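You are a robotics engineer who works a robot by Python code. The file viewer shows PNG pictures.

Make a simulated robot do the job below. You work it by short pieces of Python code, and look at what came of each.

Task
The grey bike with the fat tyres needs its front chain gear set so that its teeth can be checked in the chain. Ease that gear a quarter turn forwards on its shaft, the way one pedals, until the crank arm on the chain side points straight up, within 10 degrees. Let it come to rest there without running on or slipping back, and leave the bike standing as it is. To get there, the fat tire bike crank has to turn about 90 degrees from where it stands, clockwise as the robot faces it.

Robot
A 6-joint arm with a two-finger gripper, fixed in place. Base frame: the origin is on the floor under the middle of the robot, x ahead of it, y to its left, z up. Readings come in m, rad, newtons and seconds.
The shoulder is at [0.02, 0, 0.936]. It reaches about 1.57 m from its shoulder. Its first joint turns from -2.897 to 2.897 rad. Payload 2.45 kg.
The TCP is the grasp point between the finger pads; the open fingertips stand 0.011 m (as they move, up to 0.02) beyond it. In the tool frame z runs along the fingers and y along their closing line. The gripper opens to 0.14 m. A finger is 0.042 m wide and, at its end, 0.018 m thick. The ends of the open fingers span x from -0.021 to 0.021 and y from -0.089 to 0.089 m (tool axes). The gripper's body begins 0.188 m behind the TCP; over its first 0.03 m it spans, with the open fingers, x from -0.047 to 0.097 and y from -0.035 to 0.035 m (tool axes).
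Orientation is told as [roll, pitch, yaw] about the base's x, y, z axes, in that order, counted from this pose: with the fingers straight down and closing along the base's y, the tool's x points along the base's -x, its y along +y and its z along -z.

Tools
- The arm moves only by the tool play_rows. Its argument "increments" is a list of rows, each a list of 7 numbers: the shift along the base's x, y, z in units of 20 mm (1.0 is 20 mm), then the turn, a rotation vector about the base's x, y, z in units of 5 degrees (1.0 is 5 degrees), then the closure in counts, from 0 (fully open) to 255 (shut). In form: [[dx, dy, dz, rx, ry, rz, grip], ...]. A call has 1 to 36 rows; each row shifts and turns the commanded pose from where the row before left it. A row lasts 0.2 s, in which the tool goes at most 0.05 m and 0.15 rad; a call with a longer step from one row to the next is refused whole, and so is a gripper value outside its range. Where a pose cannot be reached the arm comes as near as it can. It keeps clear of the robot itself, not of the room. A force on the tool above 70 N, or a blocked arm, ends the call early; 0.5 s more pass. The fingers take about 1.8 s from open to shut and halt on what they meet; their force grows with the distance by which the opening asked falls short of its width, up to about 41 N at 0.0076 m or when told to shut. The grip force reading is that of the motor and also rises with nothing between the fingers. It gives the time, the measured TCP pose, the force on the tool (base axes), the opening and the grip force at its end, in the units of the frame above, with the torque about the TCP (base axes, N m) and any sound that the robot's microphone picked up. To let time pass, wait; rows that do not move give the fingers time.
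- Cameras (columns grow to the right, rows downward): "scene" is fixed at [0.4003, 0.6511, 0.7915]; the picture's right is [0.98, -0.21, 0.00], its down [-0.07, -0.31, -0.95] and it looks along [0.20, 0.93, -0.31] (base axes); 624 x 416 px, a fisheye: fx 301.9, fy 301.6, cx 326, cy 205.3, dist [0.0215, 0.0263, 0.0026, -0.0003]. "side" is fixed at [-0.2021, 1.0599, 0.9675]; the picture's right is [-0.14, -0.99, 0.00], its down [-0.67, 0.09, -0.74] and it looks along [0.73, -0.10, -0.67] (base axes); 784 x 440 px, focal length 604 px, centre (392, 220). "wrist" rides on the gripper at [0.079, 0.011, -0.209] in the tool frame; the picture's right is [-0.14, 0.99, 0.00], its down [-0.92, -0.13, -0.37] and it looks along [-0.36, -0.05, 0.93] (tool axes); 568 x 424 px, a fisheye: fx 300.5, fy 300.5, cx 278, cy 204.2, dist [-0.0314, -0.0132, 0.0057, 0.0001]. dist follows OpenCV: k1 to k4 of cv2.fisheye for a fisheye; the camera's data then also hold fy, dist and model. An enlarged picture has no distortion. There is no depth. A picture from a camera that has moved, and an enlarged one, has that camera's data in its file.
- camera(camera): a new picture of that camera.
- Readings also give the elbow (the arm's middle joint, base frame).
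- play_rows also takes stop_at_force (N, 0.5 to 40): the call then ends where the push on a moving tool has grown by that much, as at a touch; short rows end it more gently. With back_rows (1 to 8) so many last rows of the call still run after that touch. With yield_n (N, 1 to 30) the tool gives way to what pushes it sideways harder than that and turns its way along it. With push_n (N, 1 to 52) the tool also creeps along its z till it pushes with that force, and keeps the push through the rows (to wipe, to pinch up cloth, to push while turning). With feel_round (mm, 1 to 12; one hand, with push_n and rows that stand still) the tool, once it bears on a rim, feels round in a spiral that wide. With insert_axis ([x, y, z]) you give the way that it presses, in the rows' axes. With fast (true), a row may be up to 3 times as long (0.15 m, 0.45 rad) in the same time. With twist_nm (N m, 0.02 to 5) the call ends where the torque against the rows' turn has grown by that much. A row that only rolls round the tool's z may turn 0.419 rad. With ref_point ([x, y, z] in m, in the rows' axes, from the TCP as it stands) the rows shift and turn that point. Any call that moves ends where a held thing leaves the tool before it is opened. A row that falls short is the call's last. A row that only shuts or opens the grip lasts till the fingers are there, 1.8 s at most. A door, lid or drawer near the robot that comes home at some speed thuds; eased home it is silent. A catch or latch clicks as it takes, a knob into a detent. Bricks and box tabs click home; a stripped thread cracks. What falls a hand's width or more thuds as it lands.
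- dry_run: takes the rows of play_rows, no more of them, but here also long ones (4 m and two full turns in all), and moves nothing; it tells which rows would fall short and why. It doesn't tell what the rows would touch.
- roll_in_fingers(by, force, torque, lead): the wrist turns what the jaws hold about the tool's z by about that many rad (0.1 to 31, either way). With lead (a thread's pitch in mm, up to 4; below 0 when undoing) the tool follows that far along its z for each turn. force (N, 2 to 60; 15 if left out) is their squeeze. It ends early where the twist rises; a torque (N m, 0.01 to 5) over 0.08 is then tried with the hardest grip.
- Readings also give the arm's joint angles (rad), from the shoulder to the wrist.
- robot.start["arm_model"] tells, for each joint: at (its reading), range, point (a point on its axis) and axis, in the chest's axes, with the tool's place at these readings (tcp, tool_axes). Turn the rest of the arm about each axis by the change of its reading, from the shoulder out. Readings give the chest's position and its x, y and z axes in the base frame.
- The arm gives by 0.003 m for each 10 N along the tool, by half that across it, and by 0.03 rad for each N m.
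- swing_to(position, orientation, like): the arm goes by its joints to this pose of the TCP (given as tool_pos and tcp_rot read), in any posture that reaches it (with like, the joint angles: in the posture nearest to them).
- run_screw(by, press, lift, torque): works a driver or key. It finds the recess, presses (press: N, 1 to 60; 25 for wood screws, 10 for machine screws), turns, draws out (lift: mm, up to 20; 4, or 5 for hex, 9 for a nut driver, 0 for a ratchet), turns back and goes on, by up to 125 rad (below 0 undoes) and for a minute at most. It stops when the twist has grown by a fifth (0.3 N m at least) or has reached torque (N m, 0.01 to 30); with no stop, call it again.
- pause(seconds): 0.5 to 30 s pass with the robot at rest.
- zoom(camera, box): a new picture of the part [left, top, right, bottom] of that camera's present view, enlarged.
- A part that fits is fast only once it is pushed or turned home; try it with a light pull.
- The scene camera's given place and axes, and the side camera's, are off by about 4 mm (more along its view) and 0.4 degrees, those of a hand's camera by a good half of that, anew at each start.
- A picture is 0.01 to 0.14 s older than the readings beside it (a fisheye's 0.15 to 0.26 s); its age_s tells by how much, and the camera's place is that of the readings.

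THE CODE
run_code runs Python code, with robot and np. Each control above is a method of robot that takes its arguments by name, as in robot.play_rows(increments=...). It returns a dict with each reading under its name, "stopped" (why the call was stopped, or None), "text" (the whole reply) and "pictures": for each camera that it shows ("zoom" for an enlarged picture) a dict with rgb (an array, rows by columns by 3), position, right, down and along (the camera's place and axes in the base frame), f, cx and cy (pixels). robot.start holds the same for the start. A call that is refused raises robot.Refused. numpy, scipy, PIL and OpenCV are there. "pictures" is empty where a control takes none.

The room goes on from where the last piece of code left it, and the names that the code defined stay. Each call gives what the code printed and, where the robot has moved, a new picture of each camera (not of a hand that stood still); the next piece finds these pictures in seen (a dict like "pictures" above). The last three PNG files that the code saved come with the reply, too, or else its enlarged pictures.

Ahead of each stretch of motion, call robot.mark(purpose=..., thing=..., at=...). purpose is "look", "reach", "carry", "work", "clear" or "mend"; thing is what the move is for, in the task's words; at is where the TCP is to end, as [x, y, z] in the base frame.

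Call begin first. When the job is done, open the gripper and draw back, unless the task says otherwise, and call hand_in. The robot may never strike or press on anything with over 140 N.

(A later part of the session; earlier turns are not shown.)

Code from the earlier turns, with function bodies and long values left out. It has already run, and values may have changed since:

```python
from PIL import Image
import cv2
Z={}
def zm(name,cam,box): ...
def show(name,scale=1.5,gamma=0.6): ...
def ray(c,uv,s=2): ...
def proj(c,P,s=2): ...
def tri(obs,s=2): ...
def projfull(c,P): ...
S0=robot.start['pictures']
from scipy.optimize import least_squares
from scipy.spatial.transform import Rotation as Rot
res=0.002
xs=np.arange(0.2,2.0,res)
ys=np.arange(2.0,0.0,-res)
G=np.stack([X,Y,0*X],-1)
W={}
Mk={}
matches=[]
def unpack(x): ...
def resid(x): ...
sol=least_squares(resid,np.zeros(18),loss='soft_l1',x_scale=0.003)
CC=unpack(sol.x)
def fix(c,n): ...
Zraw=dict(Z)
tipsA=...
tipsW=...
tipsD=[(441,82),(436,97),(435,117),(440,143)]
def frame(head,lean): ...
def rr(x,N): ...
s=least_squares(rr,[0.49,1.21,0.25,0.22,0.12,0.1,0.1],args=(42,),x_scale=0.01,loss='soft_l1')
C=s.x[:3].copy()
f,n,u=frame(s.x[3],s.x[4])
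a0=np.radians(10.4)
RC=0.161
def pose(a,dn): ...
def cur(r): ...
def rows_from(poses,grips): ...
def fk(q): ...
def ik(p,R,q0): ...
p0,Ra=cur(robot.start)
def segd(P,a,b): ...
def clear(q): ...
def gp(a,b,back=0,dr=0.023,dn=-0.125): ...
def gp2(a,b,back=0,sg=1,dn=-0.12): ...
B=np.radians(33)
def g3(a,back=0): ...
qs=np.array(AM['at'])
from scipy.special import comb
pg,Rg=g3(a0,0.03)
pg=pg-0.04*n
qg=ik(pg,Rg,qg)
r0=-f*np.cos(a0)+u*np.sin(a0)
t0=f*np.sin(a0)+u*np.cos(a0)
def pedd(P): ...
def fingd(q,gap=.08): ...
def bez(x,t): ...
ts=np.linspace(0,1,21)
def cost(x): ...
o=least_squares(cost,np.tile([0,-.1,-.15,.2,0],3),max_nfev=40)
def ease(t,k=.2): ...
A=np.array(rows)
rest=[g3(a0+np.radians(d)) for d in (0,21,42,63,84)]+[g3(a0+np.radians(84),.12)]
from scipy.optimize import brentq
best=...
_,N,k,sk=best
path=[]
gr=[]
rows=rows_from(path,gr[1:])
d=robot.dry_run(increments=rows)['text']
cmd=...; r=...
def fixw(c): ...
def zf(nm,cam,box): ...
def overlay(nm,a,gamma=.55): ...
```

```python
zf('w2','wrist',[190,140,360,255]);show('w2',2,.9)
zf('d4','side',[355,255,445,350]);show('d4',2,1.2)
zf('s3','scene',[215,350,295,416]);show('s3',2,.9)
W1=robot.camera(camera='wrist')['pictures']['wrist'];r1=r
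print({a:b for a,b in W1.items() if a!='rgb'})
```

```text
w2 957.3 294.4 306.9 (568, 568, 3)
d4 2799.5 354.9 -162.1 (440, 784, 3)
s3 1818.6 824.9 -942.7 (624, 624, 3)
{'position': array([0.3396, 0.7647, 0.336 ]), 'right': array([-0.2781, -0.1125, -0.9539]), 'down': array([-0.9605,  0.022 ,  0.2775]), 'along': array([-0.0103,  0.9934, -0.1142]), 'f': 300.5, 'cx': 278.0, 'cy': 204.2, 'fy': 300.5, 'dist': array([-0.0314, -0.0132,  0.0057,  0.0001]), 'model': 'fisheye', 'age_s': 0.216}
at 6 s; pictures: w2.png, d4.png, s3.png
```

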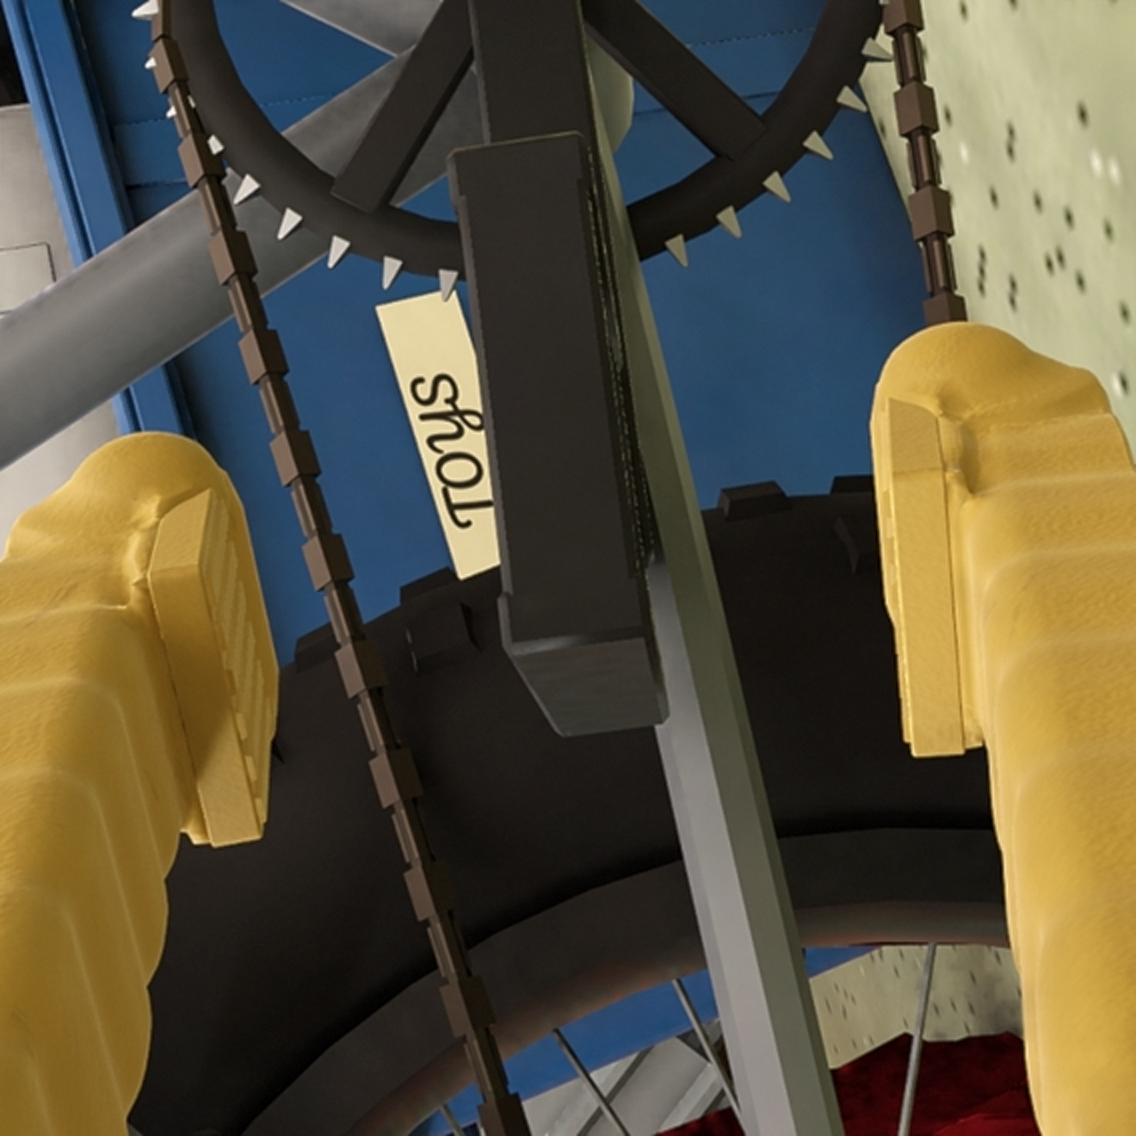

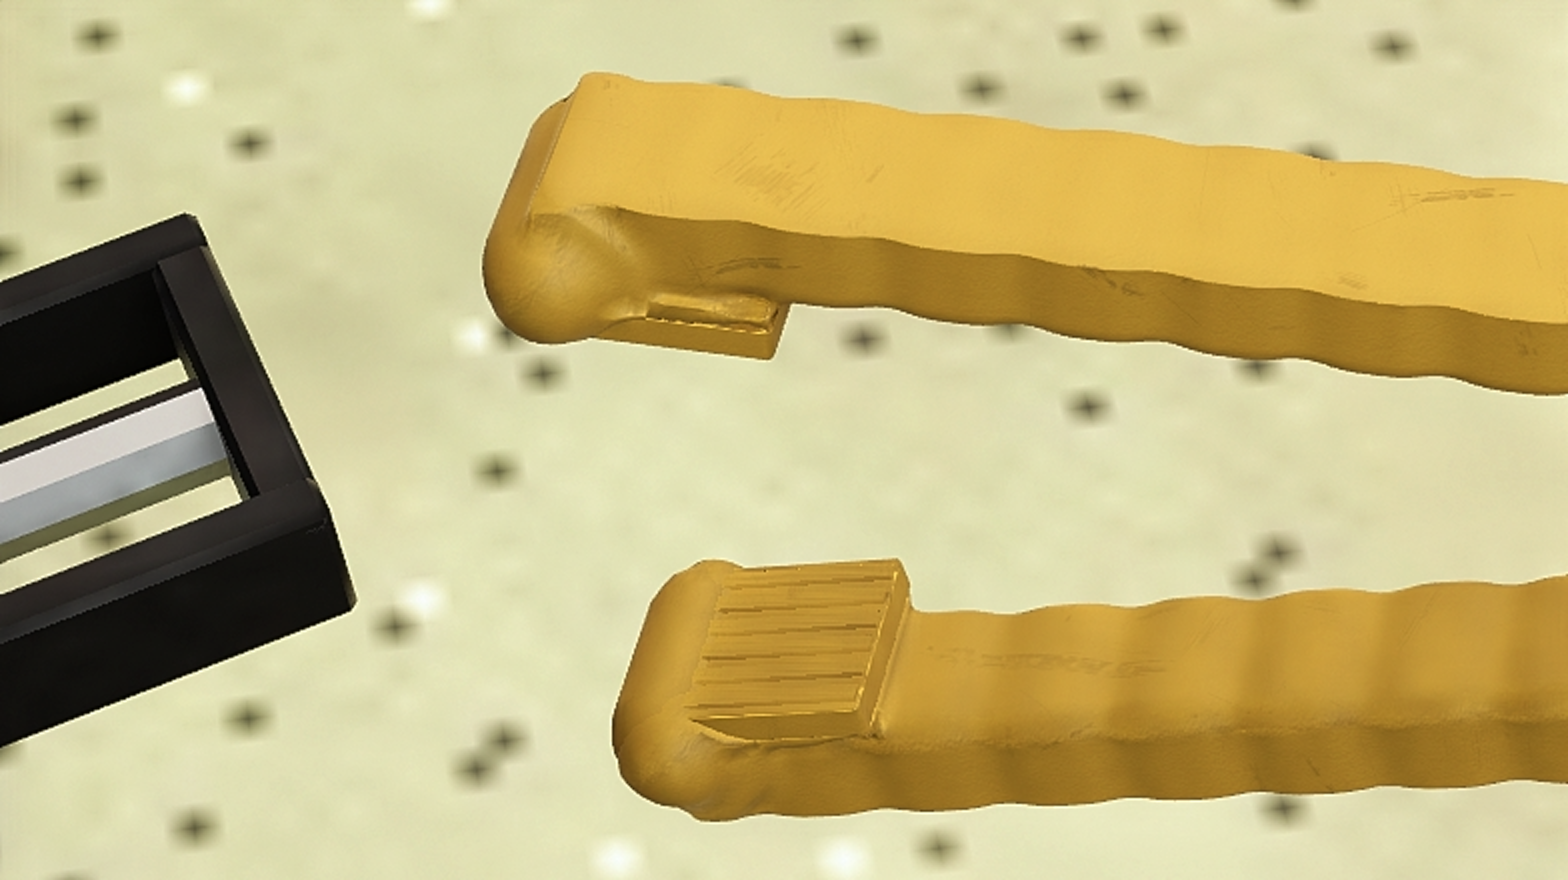

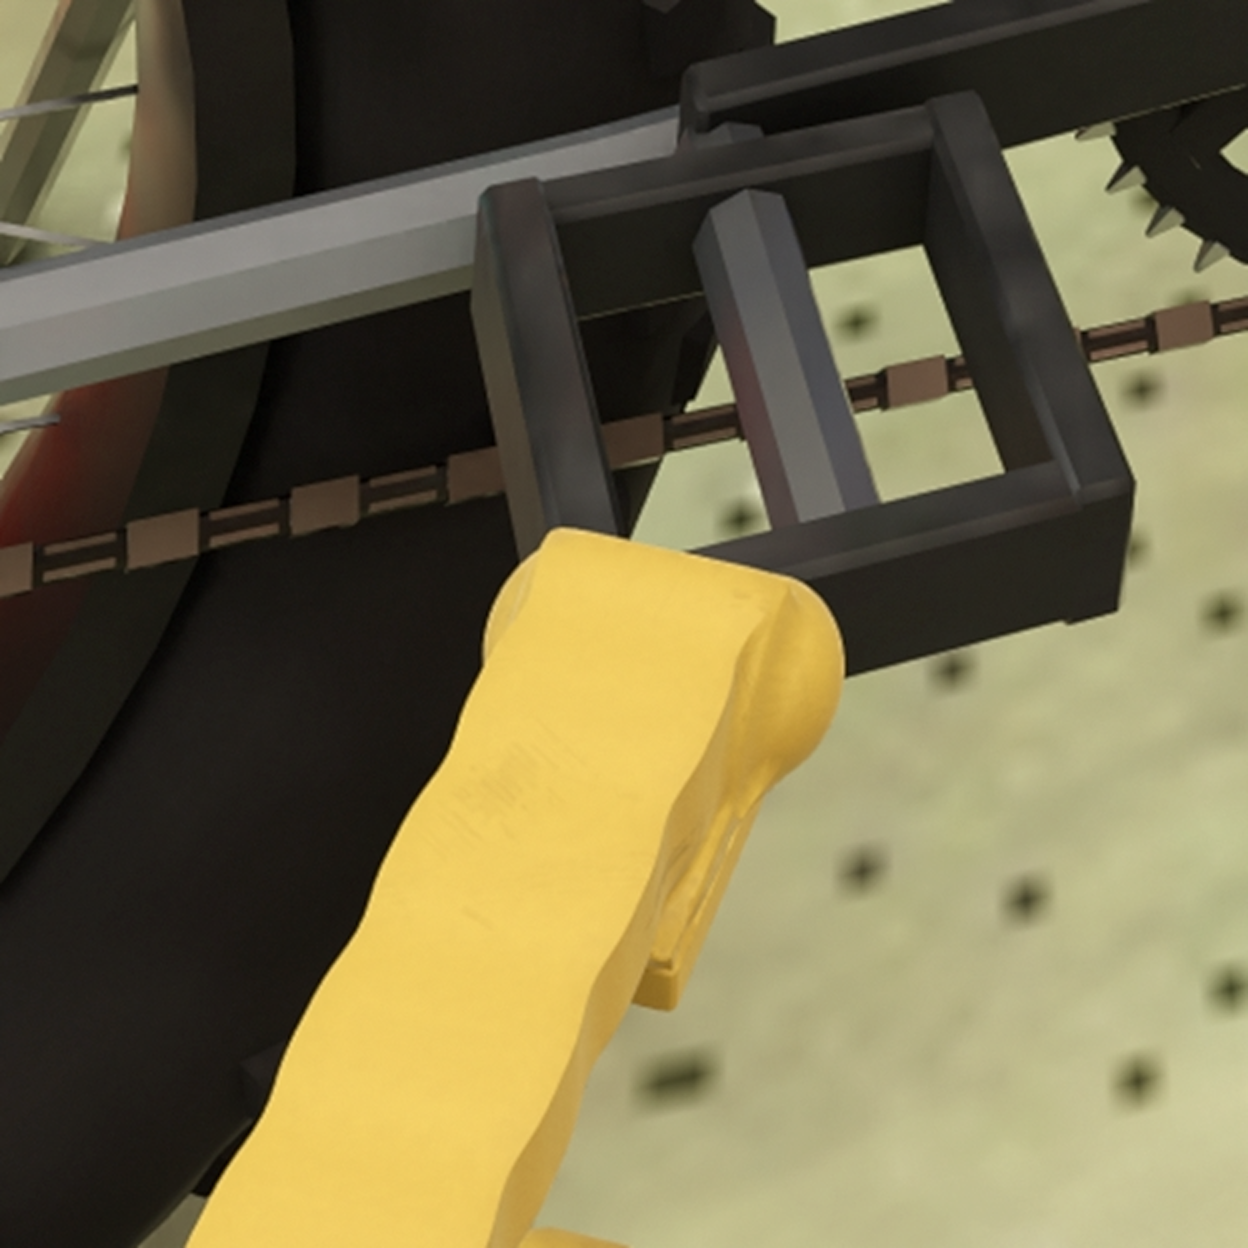

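```python
tipsW1={2:(466,714),3:(417,705),4:(368,688),5:(323,662),6:(285,630),9:(207,513),10:(196,468),11:(193,423),12:(196,377),13:(208,334),14:(225,292),15:(249,252),16:(279,214),17:(314,181),18:(353,153),19:(397,130),20:(443,113),21:(491,102),22:(539,98),23:(587,100),24:(634,109),25:(679,124),26:(722,145),27:(761,172),28:(795,203),29:(824,239),30:(847,279),31:(862,322),32:(871,367),33:(872,413),35:(849,506),36:(826,551),37:(797,592),38:(761,629),39:(718,661),40:(670,686)}
pads=[('w2',1,-1,(263,838)),('w2',1,1,(913,757)),('d4',-1,-1,(773,360)),('d4',-1,1,(858,710)),('d4',1,1,(897,559)),('s3',1,-1,(674,1011))]
# pedal corners (r: +rear, t: +top, n: +inner)
pc=[('s1',(1,1,1),(213,342)),('s1',(-1,1,1),(850,213)),('s1',(-1,1,-1),(1053,712)),('s1',(-1,-1,-1),(1030,883)),('s1',(1,-1,-1),(318,1072)),('s1',(1,1,-1),(330,897)),
('d1',(-1,1,1),(592,432)),('d1',(-1,1,-1),(1103,245)),('d1',(1,-1,-1),(1257,621)),('d1',(1,-1,1),(722,829)),('d1',(1,1,-1),(1230,526)),('d1',(1,1,1),(688,733)),
('w2',(-1,1,-1),(446,149)),('w2',(-1,-1,-1),(584,130)),('w2',(1,1,-1),(503,653)),('w2',(1,-1,-1),(648,636)),('w2',(1,1,1),(561,738)),('w2',(1,-1,1),(669,724))]
# floor matches of the new wrist view
uv=projfull(W1,G).astype(np.float32);im=cv2.remap(W1['rgb'],uv[...,0],uv[...,1],cv2.INTER_CUBIC);g=im.astype(np.float32).mean(-1);b=cv2.medianBlur(im,15).astype(float)
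Mk['w1']=cv2.erode(((b[...,1]>110)&(b[...,2]>70)&(b[...,1]-b[...,2]>15)&(b[...,0]-b[...,1]<15)).astype(np.uint8),np.ones((7,7)));W['w1']=cv2.GaussianBlur(g,(0,0),1.2)-cv2.GaussianBlur(g,(0,0),6)
m2=[];h=25;sr=20
for a,b in (('side','w1'),('scene','w1')):
    for i in range(h+sr,len(ys)-h-sr,20):
        for j in range(h+sr,len(xs)-h-sr,20):
            if Mk[a][i-h:i+h+1,j-h:j+h+1].mean()<.99 or Mk[b][i-h:i+h+1,j-h:j+h+1].mean()<.99: continue
            rm=cv2.matchTemplate(W[b][i-h-sr:i+h+sr+1,j-h-sr:j+h+sr+1],W[a][i-h:i+h+1,j-h:j+h+1],cv2.TM_CCOEFF_NORMED)
            p,q=np.unravel_index(rm.argmax(),rm.shape)
            if rm.max()<.75 or min(p,q)==0 or max(p,q)==2*sr: continue
            m2.append((a,b,G[i,j],G[i,j]+np.array([(q-sr)*res,-(p-sr)*res,0])))
print(len(m2))
allm=matches[::3]+m2
H=[cur(robot.start),cur(r1)]
POS={'scene':S0['scene']['position'],'side':S0['side']['position'],'wrist':S0['wrist']['position'],'w1':W1['position']}
RV=lambda v:Rot.from_rotvec(v).as_matrix()
def corr(x):
    D={'scene':(x[0:3],RV(x[3:6])),'side':(x[6:9],RV(x[9:12]))}
    for k,nm in enumerate(('wrist','w1')):
        p,R=H[k];e=x[18+6*k:24+6*k];E=RV(e[3:])
        pos=p+e[:3]+E@(POS[nm]+R@x[12:15]-p)
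        D[nm]=(pos-POS[nm],E@R@RV(x[15:18])@R.T)
    return D
def key(zn): return {'s':'scene','d':'side'}.get(zn[0],'wrist' if zn=='w0' else 'w1')
def app(c,d):
    c={k:c[k] for k in('position','right','down','along','f','cx','cy')};c['position']=c['position']+d[0]
    for k in('right','down','along'):c[k]=d[1]@c[k]
    return c
def res2(x,parts=False):
    D=corr(x);K={zn:app(Zraw[zn],D[key(zn)]) for zn in('s0','s1','s3','d0','d1','d4','w0','w1','w2')};o={}
    r=[]
    for a,b,Pa,Pb in allm:
        Q=[]
        for nm,P in((a,Pa),(b,Pb)):
            oo=POS[nm]+D[nm][0];d=D[nm][1]@(P-POS[nm]);Q.append(oo-d*oo[2]/d[2])
        r+=list((Q[0]-Q[1])[:2]/0.001)
    o['floor']=r
    Cc=x[30:33];f,n,u=frame(x[33],x[34]);a=x[35];Rr=x[36];r=[]
    T=lambda i:Cc+Rr*(-f*np.cos(a+i*2*np.pi/42)+u*np.sin(a+i*2*np.pi/42))
    for i,t in enumerate(tipsA):
        if t: r+=list((proj(K['s0'],T(i))-t)/2)
    for i,t in tipsW1.items(): r+=list((proj(K['w1'],T(i))-t)/2)
    TT=np.array([T(i) for i in range(42)])
    for zn,L in(('w0',tipsW),('d0',tipsD)):
        q=proj(K[zn],TT)
        for t in L: r+=list((q[np.argmin(np.linalg.norm(q-t,axis=1))]-t)/3)
    o['teeth']=r;r=[]
    rr_=-f*np.cos(a)+u*np.sin(a);tt=f*np.sin(a)+u*np.cos(a)
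    for zn,(i,j,k),t in pc: r+=list((proj(K[zn],Cc+(x[37]+x[39]*i)*rr_+x[40]*j*tt+(x[38]+x[41]*k)*n)-t)/3)
    o['pedal']=r;r=[]
    p,R=H[1]
    for zn,i,j,t in pads: r+=list((proj(K[zn],p+x[24:27]+RV(x[27:30])@R@np.array([i*x[42],j*x[43],x[44]]))-t)/3)
    o['pads']=r
    o['prior']=list(x[:30]/np.repeat([.003,.005,.003,.005,.002,.003,.002,.004,.002,.004],3))
    if parts: return {k:round(float(np.sqrt(np.mean(np.square(v)))),2) for k,v in o.items()}
    return np.concatenate(list(o.values()))
x0=np.r_[np.zeros(30),C,s.x[3],s.x[4],a0,.094,.161,-.095,.039,.011,.045,.016,.037,-.02];x0[:12]=sol.x[:12]
s2=least_squares(res2,x0,loss='soft_l1',x_scale=.003,max_nfev=40);x=s2.x
print(res2(x,True));print(x[:30].reshape(5,6).round(4));print(x[30:33].round(4),np.degrees(x[33:36]).round(2),x[36:].round(4))
```

```text
33
{'floor': 0.58, 'teeth': 0.94, 'pedal': 1.02, 'pads': 26.11, 'prior': 2.42}
[[ 0.0001  0.003  -0.002   0.0002  0.0058 -0.0032]
 [-0.0001 -0.0021 -0.0022 -0.0017 -0.0001 -0.0046]
 [ 0.0147  0.001  -0.0007 -0.0009 -0.0022  0.0004]
 [ 0.0158 -0.0008  0.0007 -0.0024 -0.0022 -0.0012]
 [-0.0136  0.0006 -0.0006 -0.0044  0.0067  0.0017]]
[0.4936 1.2086 0.2501] [12.99  7.35 10.59] [ 0.0942  0.1605 -0.0933  0.0397  0.0105  0.0442  0.003   0.0347 -0.0275]
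at 6 s; pictures: none, as the robot has not moved
```

```python
p,R=H[1]
for ob in (dict(w2=(263,838),s3=(674,1011)),dict(w2=(913,757),d4=(897,559))):
    P,e=tri(ob);print((R.T@(P-p)).round(4),e)
for zn,i,j,t in pads:
    oo,d=ray(Z[zn],t);oo=R.T@(oo-p);d=R.T@d
    print(zn,i,j,(oo+d*(j*.035-oo[1])/d[1]).round(4))
print(R.T@(W1['position']-p),R.T@W1['along'],R.T@W1['right'])
p,R=H[0];w=S0['wrist'];print(R.T@(w['position']-p),R.T@w['along'],R.T@w['right'])
print(Zraw['w1']['position'],Zraw['w2']['position'],Zraw['w1']['along'],Zraw['w2']['along'],seen['wrist']['position'])
print({k:v['position'] for k,v in r1['pictures'].items()})
```

```text
[ 0.0056 -0.0342 -0.0357] [np.float64(14.4), np.float64(14.4)]
[-0.0047  0.027  -0.0367] [np.float64(7.0), np.float64(7.0)]
w2 1 -1 [-0.0119 -0.035  -0.033 ]
w2 1 1 [-0.0216  0.035  -0.0142]
d4 -1 -1 [-0.0182 -0.035  -0.0289]
d4 -1 1 [-0.0196  0.035  -0.0298]
d4 1 1 [ 0.0122  0.035  -0.029 ]
s3 1 -1 [ 0.0182 -0.035  -0.0288]
[ 0.07882715  0.01155725 -0.20778191] [-0.3661245  -0.04901112  0.92926963] [-0.13796434  0.99039517 -0.0020763 ]
[ 0.08089812  0.01128981 -0.20910802] [-0.36517934 -0.05149378  0.92948426] [-1.38889661e-01  9.90261849e-01  2.51371801e-04]
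[0.3396 0.7647 0.336 ] [0.3396 0.7647 0.336 ] [-0.0103  0.9934 -0.1142] [-0.0103  0.9934 -0.1142] [0.3396 0.7647 0.336 ]
{}
at 6 s; pictures: none, as the robot has not moved
```

```python
pads=[('w2',-1,-1,(263,838)),('w2',-1,1,(913,757)),('w2',1,-1,(199,564)),('w2',1,1,(890,473)),('d4',-1,-1,(773,360)),('d4',-1,1,(858,710)),('d4',1,1,(897,559)),('s3',1,-1,(674,1011))]
x0[44]=-.029;x0[43]=.034
s2=least_squares(res2,x0,loss='soft_l1',x_scale=.003,max_nfev=40);x=s2.x
print(res2(x,True));print(x[:30].reshape(5,6).round(4));print(x[30:33].round(4),np.degrees(x[33:36]).round(2),x[36:].round(4))
```

```text
{'floor': 0.58, 'teeth': 0.97, 'pedal': 0.86, 'pads': 0.9, 'prior': 0.66}
[[ 0.      0.004  -0.0009  0.0005  0.006  -0.0026]
 [-0.0011 -0.     -0.0007 -0.0018  0.0001 -0.0043]
 [ 0.0003  0.0014 -0.0021 -0.0016 -0.0019  0.0011]
 [ 0.0015  0.0003  0.0002 -0.003  -0.0024 -0.0001]
 [-0.0008 -0.0018 -0.0015 -0.0032  0.0057  0.0014]]
[0.4932 1.211  0.2502] [13.01  7.32 10.6 ] [ 0.0944  0.1607 -0.0936  0.0397  0.0105  0.0443  0.0162  0.0359 -0.0234]
at 6 s; pictures: none, as the robot has not moved
```

```python
DD=corr(x);CC={k:DD[k] for k in('scene','side','wrist')}
C=x[30:33].copy();f,n,u=frame(x[33],x[34]);a0=x[35];RC=x[37]
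eh=x[24:27].copy()
def g3(a,back=0):
    p,R=gp(a,B,back,dr=0.024,dn=-0.118);return p-eh,R@np.diag([-1.,-1,1])
pn,_=cur(r1);Rn=cmd[1];pt,Rt=g3(a0)
N=8;rv=Rot.from_matrix(Rt@Rn.T).as_rotvec()
path=[(pn+(pt-pn)*ease(i/N,.35),RV(rv*i/N)@Rn) for i in range(N+1)]
robot.mark(purpose='reach',thing='pedal of the crank arm on the chain side',at=[float(v) for v in pt])
r=robot.play_rows(increments=rows_from(path,np.linspace(120,160,N+1)[1:].round()));print(r['text'])
p,R=cur(r);err=Rt.T@(p-pt);print('err tool',err)
if not r['stopped'] and np.linalg.norm(r['ft_force'])<3 and np.abs(err).max()<.004:
    r=robot.play_rows(increments=[[0,0,0,0,0,0,255]]);print(r['text'])
```

```text
time_s: 8.4
tool_pos: [0.3453, 1.0614, 0.2979]
tcp_rot: [-1.366, -0.08, 2.774]
ft_force: [0.1, -0.2, 0.4]
ft_torque: [0.05, -0.02, -0.03]
finger_gap: 0.0521
grip_force: 0.1
joint angles: [-1.295, 1.543, 0.0, 1.51, 0.073, -1.281, -1.494]
elbow: [0.2118, 0.6739, 0.9069]
joints allow a turn about the tool's z of: [4.363, -1.396]
chest position: [0.0004, -0.0011, 0.9351]
chest axes: [[1.0, 0.0, 0.0], [0.0, 1.0, -0.0002], [0.0, 0.0002, 1.0]]
err tool [0.00317509 0.00219828 0.00083112]
time_s: 9.8
tool_pos: [0.3454, 1.0614, 0.298]
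tcp_rot: [-1.366, -0.08, 2.774]
ft_force: [1.8, -0.6, 0.0]
mean force: [0.0, -0.05, 0.0]
ft_torque: [0.01, -0.04, 0.15]
finger_gap: 0.022
grip_force: 41.1
joint angles: [-1.295, 1.543, 0.0, 1.511, 0.073, -1.279, -1.494]
elbow: [0.209, 0.6745, 0.9084]
joints allow a turn about the tool's z of: [4.363, -1.396]
chest position: [0.0004, -0.0011, 0.9351]
chest axes: [[1.0, 0.0, 0.0], [0.0, 1.0, -0.0002], [0.0, 0.0002, 1.0]]
at 10 s; pictures: scene, wrist, side
```

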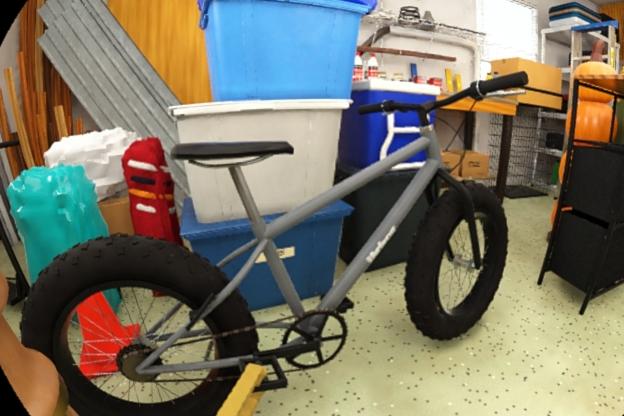

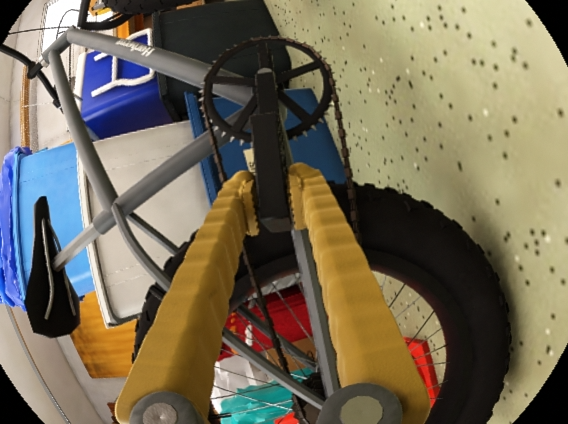

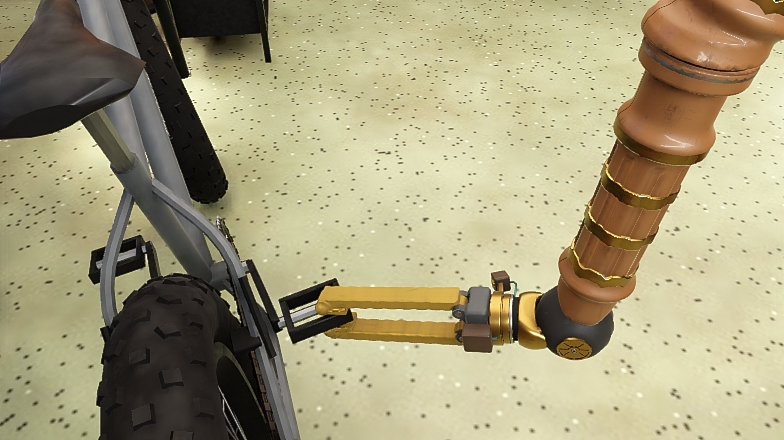

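```python
rg=r;pG,RG=cur(rg)
def fixw(c,rd=None):
    p,R=cur(rd or rlast)
    c=dict(c);c['position']=c['position']+R@x[12:15]
    for k in('right','down','along'):c[k]=R@RV(x[15:18])@R.T@c[k]
    return c
rlast=rg
zf('w3','wrist',[185,25,365,240]);overlay('w3',a0)
zf('s4','scene',[230,290,370,400]);overlay('s4',a0)
zf('d5','side',[200,210,400,360]);overlay('d5',a0)
```

```text
w3 670.3 292.7 484.4 (568, 568, 3)
s4 1143.0 431.3 -291.2 (624, 624, 3)
d5 1773.0 661.9 29.3 (440, 784, 3)
at 10 s; pictures: w3_o.png, s4_o.png, d5_o.png
```

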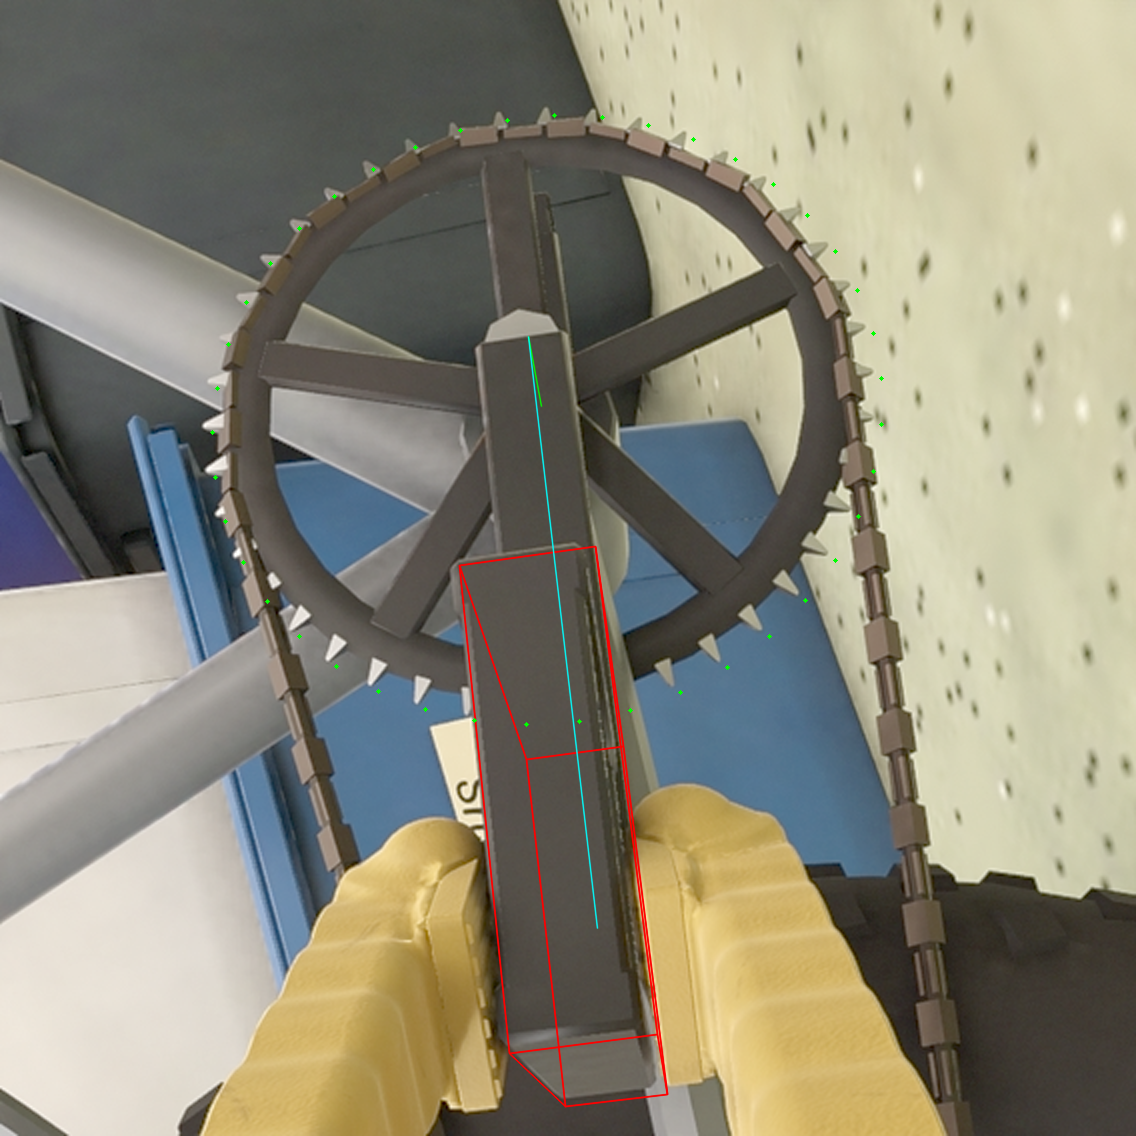

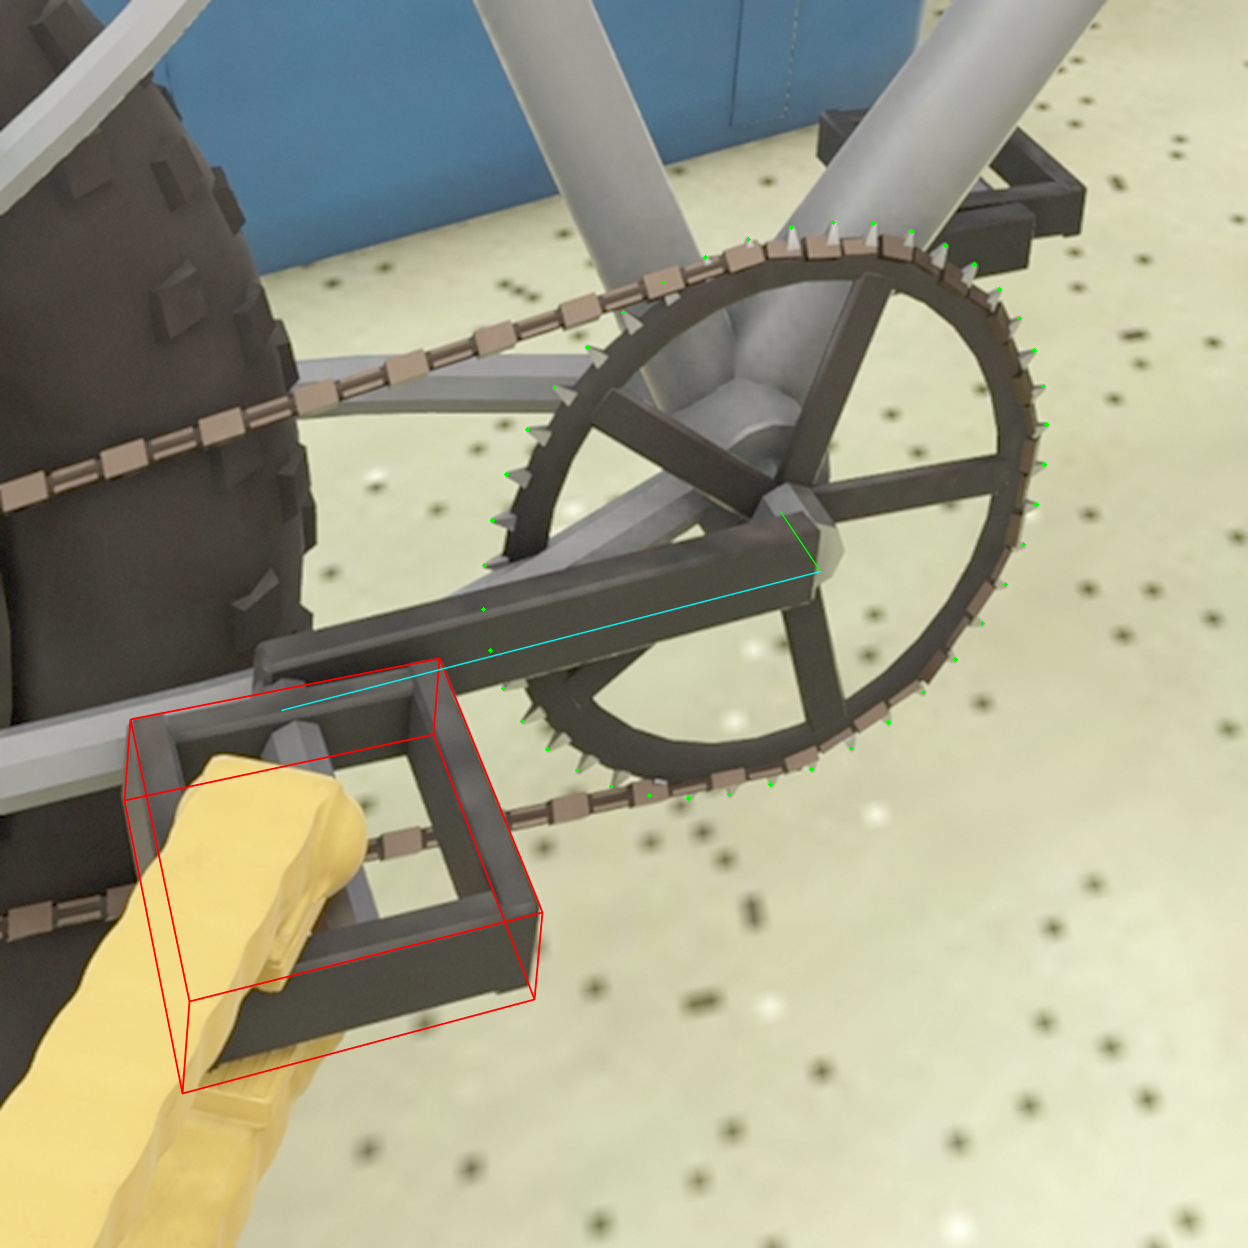

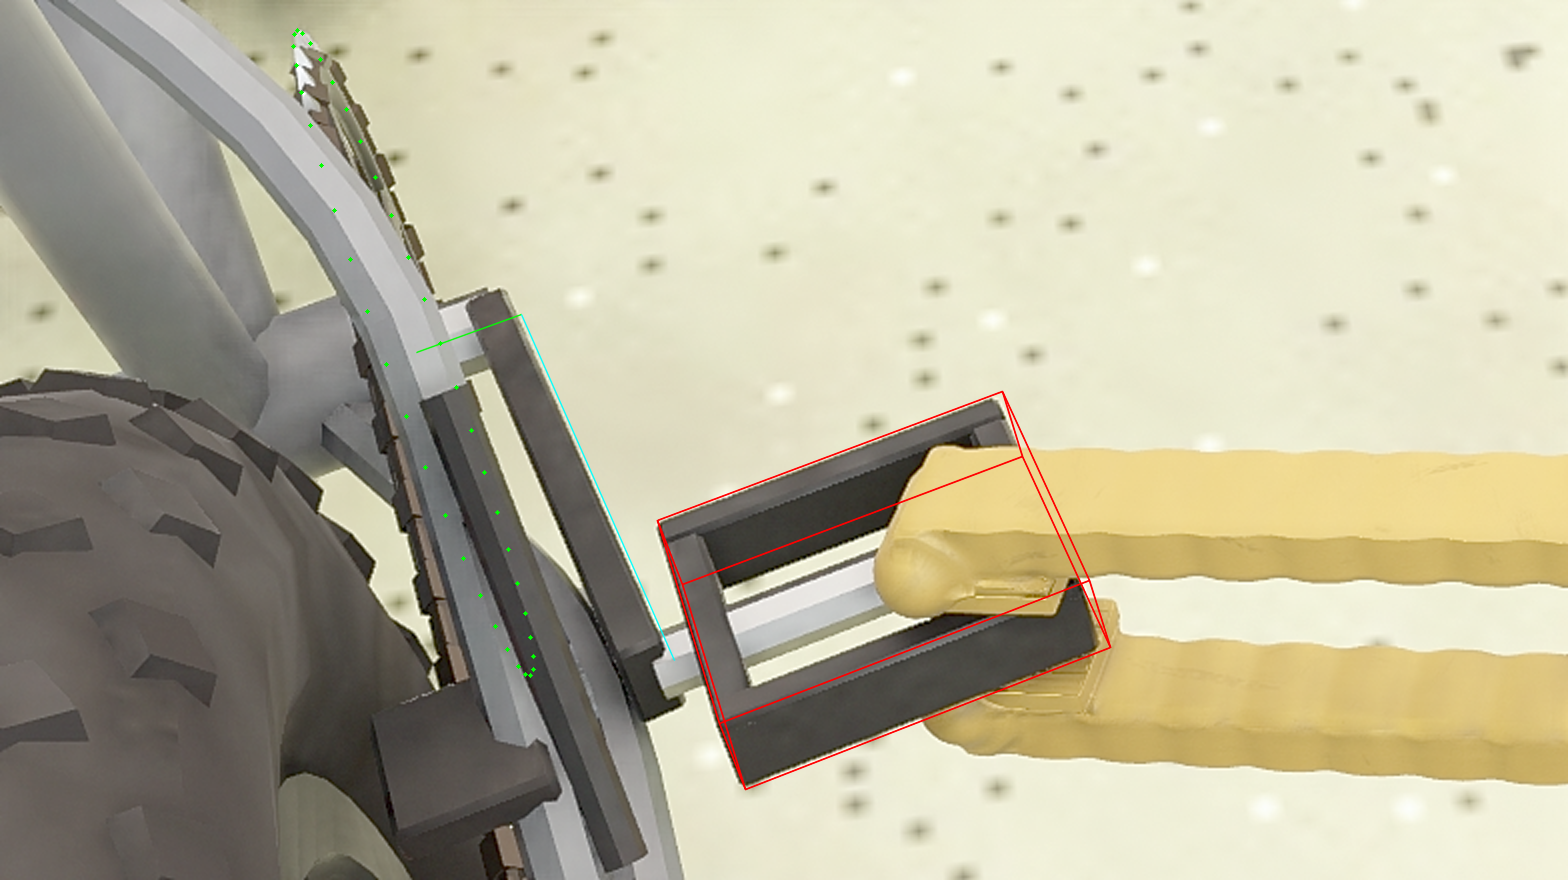

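```python
Cr=C+np.array([.002,.002,.0012])
def arc(d):
    Q=RV(n*np.radians(d));return Cr+Q@(pG-Cr),Q@RG
print(arc(84)[0])
robot.mark(purpose='work',thing='front chain gear, by its crank and pedal',at=[float(v) for v in arc(84)[0]])
N=14
r=robot.play_rows(increments=rows_from([arc(20*ease(i/N,.15)) for i in range(N+1)],[255]*N),stop_at_force=22);print(r['text'])
rlast=r;print(cur(r)[0]-arc(20)[0])
zf('s5','scene',[230,280,370,400]);overlay('s5',a0+np.radians(20))
```

```text
[0.52885808 1.12347713 0.44746532]
time_s: 13.2
tool_pos: [0.3632, 1.0739, 0.3561]
tcp_rot: [-1.149, -0.359, 2.681]
ft_force: [3.2, 2.4, -1.6]
ft_torque: [-0.05, 0.02, 0.26]
finger_gap: 0.022
grip_force: 40.7
joint angles: [-1.258, 1.389, 0.0, 1.593, -0.012, -1.018, -1.178]
elbow: [0.2348, 0.6637, 1.017]
joints allow a turn about the tool's z of: [4.189, -1.745]
chest position: [0.0004, -0.0011, 0.9351]
chest axes: [[1.0, 0.0, -0.0001], [0.0, 1.0, -0.0002], [0.0001, 0.0002, 1.0]]
[-0.00162374  0.00021243 -0.00108173]
s5 1143.0 431.3 -270.8 (624, 624, 3)
at 13 s; pictures: scene, wrist, side, s5_o.png
```

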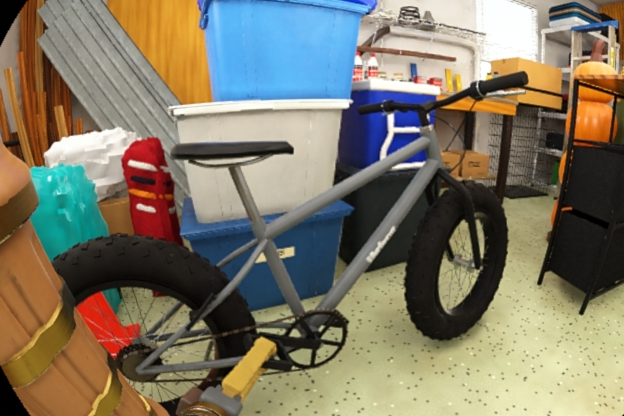

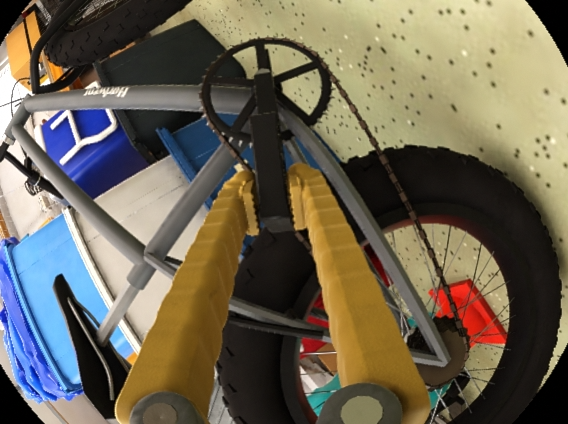

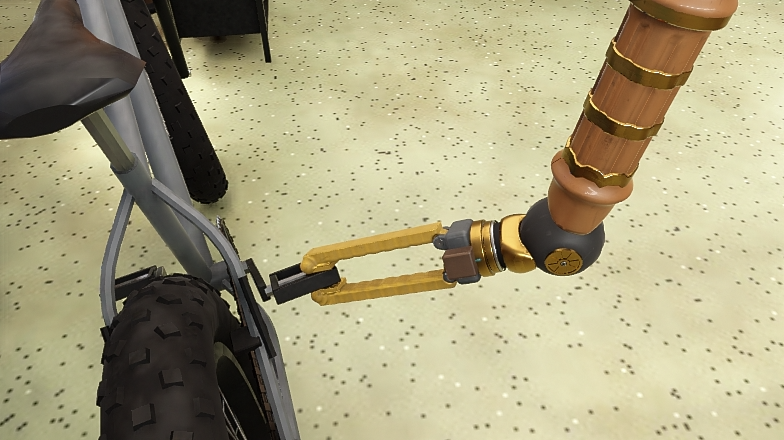

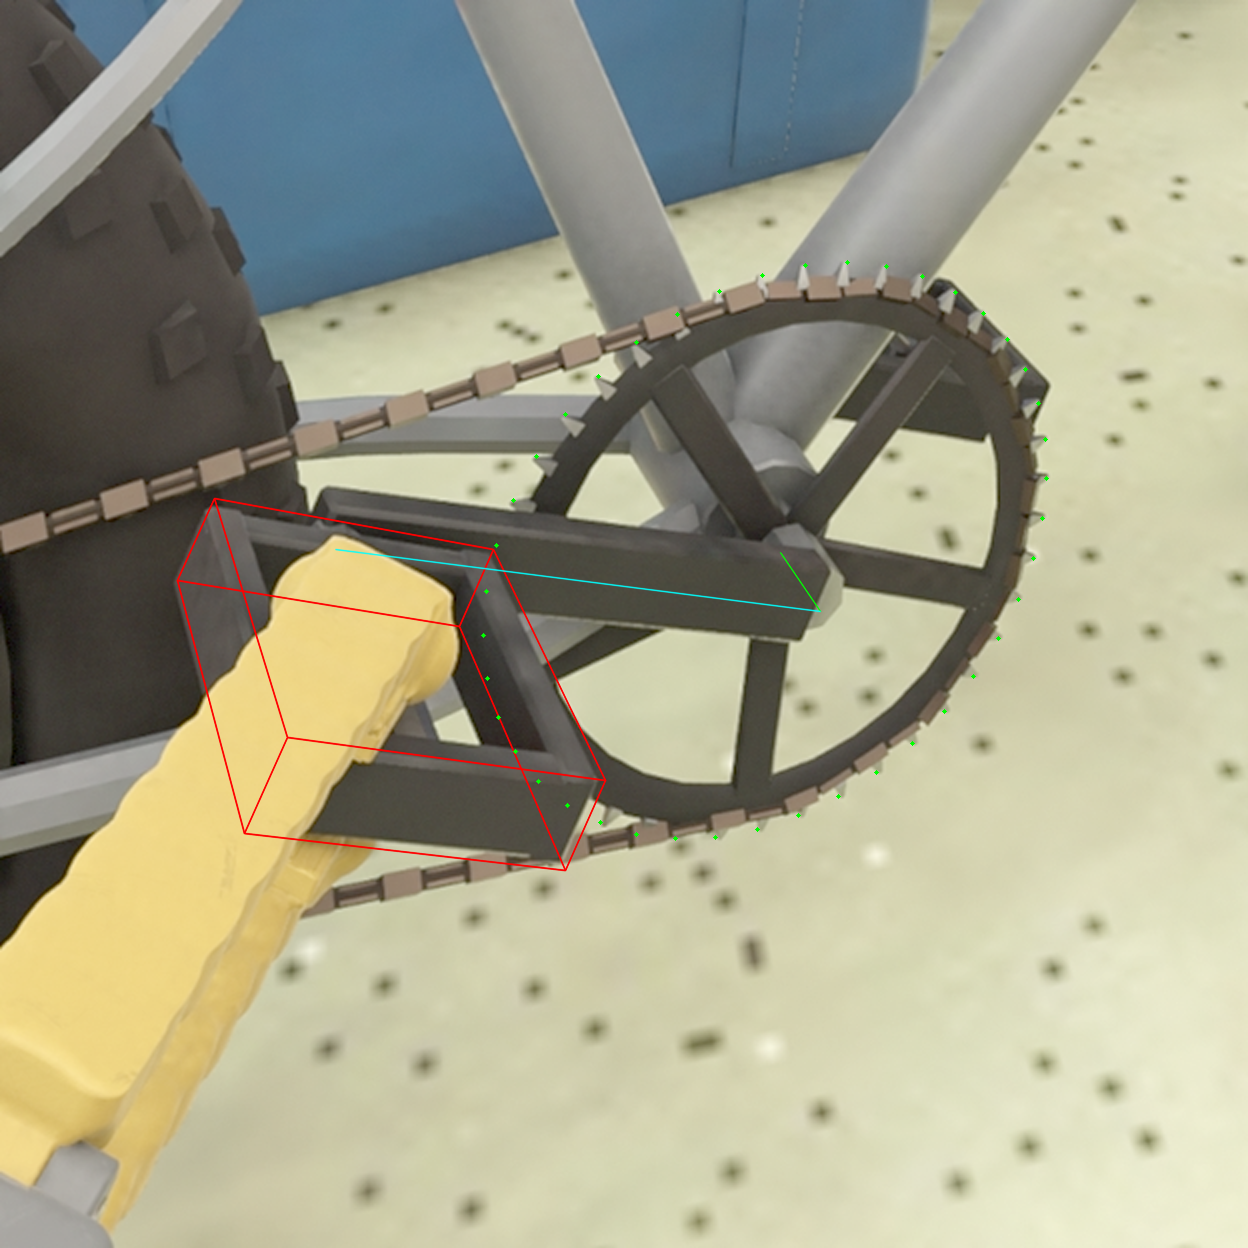

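```python
N=36;DF=84.5
robot.mark(purpose='work',thing='front chain gear, by its crank and pedal',at=[float(v) for v in arc(DF)[0]])
r=robot.play_rows(increments=rows_from([arc(20+(DF-20)*ease(i/N,.1)) for i in range(N+1)],[255]*N),stop_at_force=25);print(r['text'])
rlast=r;print(cur(r)[0]-arc(DF)[0])
zf('s6','scene',[265,250,375,380]);overlay('s6',a0+np.radians(84))
zf('d6','side',[170,120,370,310]);overlay('d6',a0+np.radians(84))
```

```text
time_s: 22.2
tool_pos: [0.5286, 1.1245, 0.4476]
tcp_rot: [0.135, -0.863, 1.693]
ft_force: [0.0, -1.8, -2.1]
ft_torque: [-0.07, 0.01, 0.3]
finger_gap: 0.022
grip_force: 40.8
joint angles: [-0.993, 1.323, 0.0, 1.168, -1.573, -0.628, 1.03]
elbow: [0.3984, 0.5786, 1.0597]
joints allow a turn about the tool's z of: [1.92, -4.014]
chest position: [0.0005, -0.0011, 0.9351]
chest axes: [[1.0, 0.0, -0.0001], [0.0, 1.0, -0.0002], [0.0001, 0.0002, 1.0]]
[-0.00181158  0.00067941  0.00025132]
s6 1233.8 340.0 -184.3 (624, 624, 3)
d6 1399.8 674.5 231.6 (440, 784, 3)
at 22 s; pictures: scene, wrist, side, s6_o.png, d6_o.png
```

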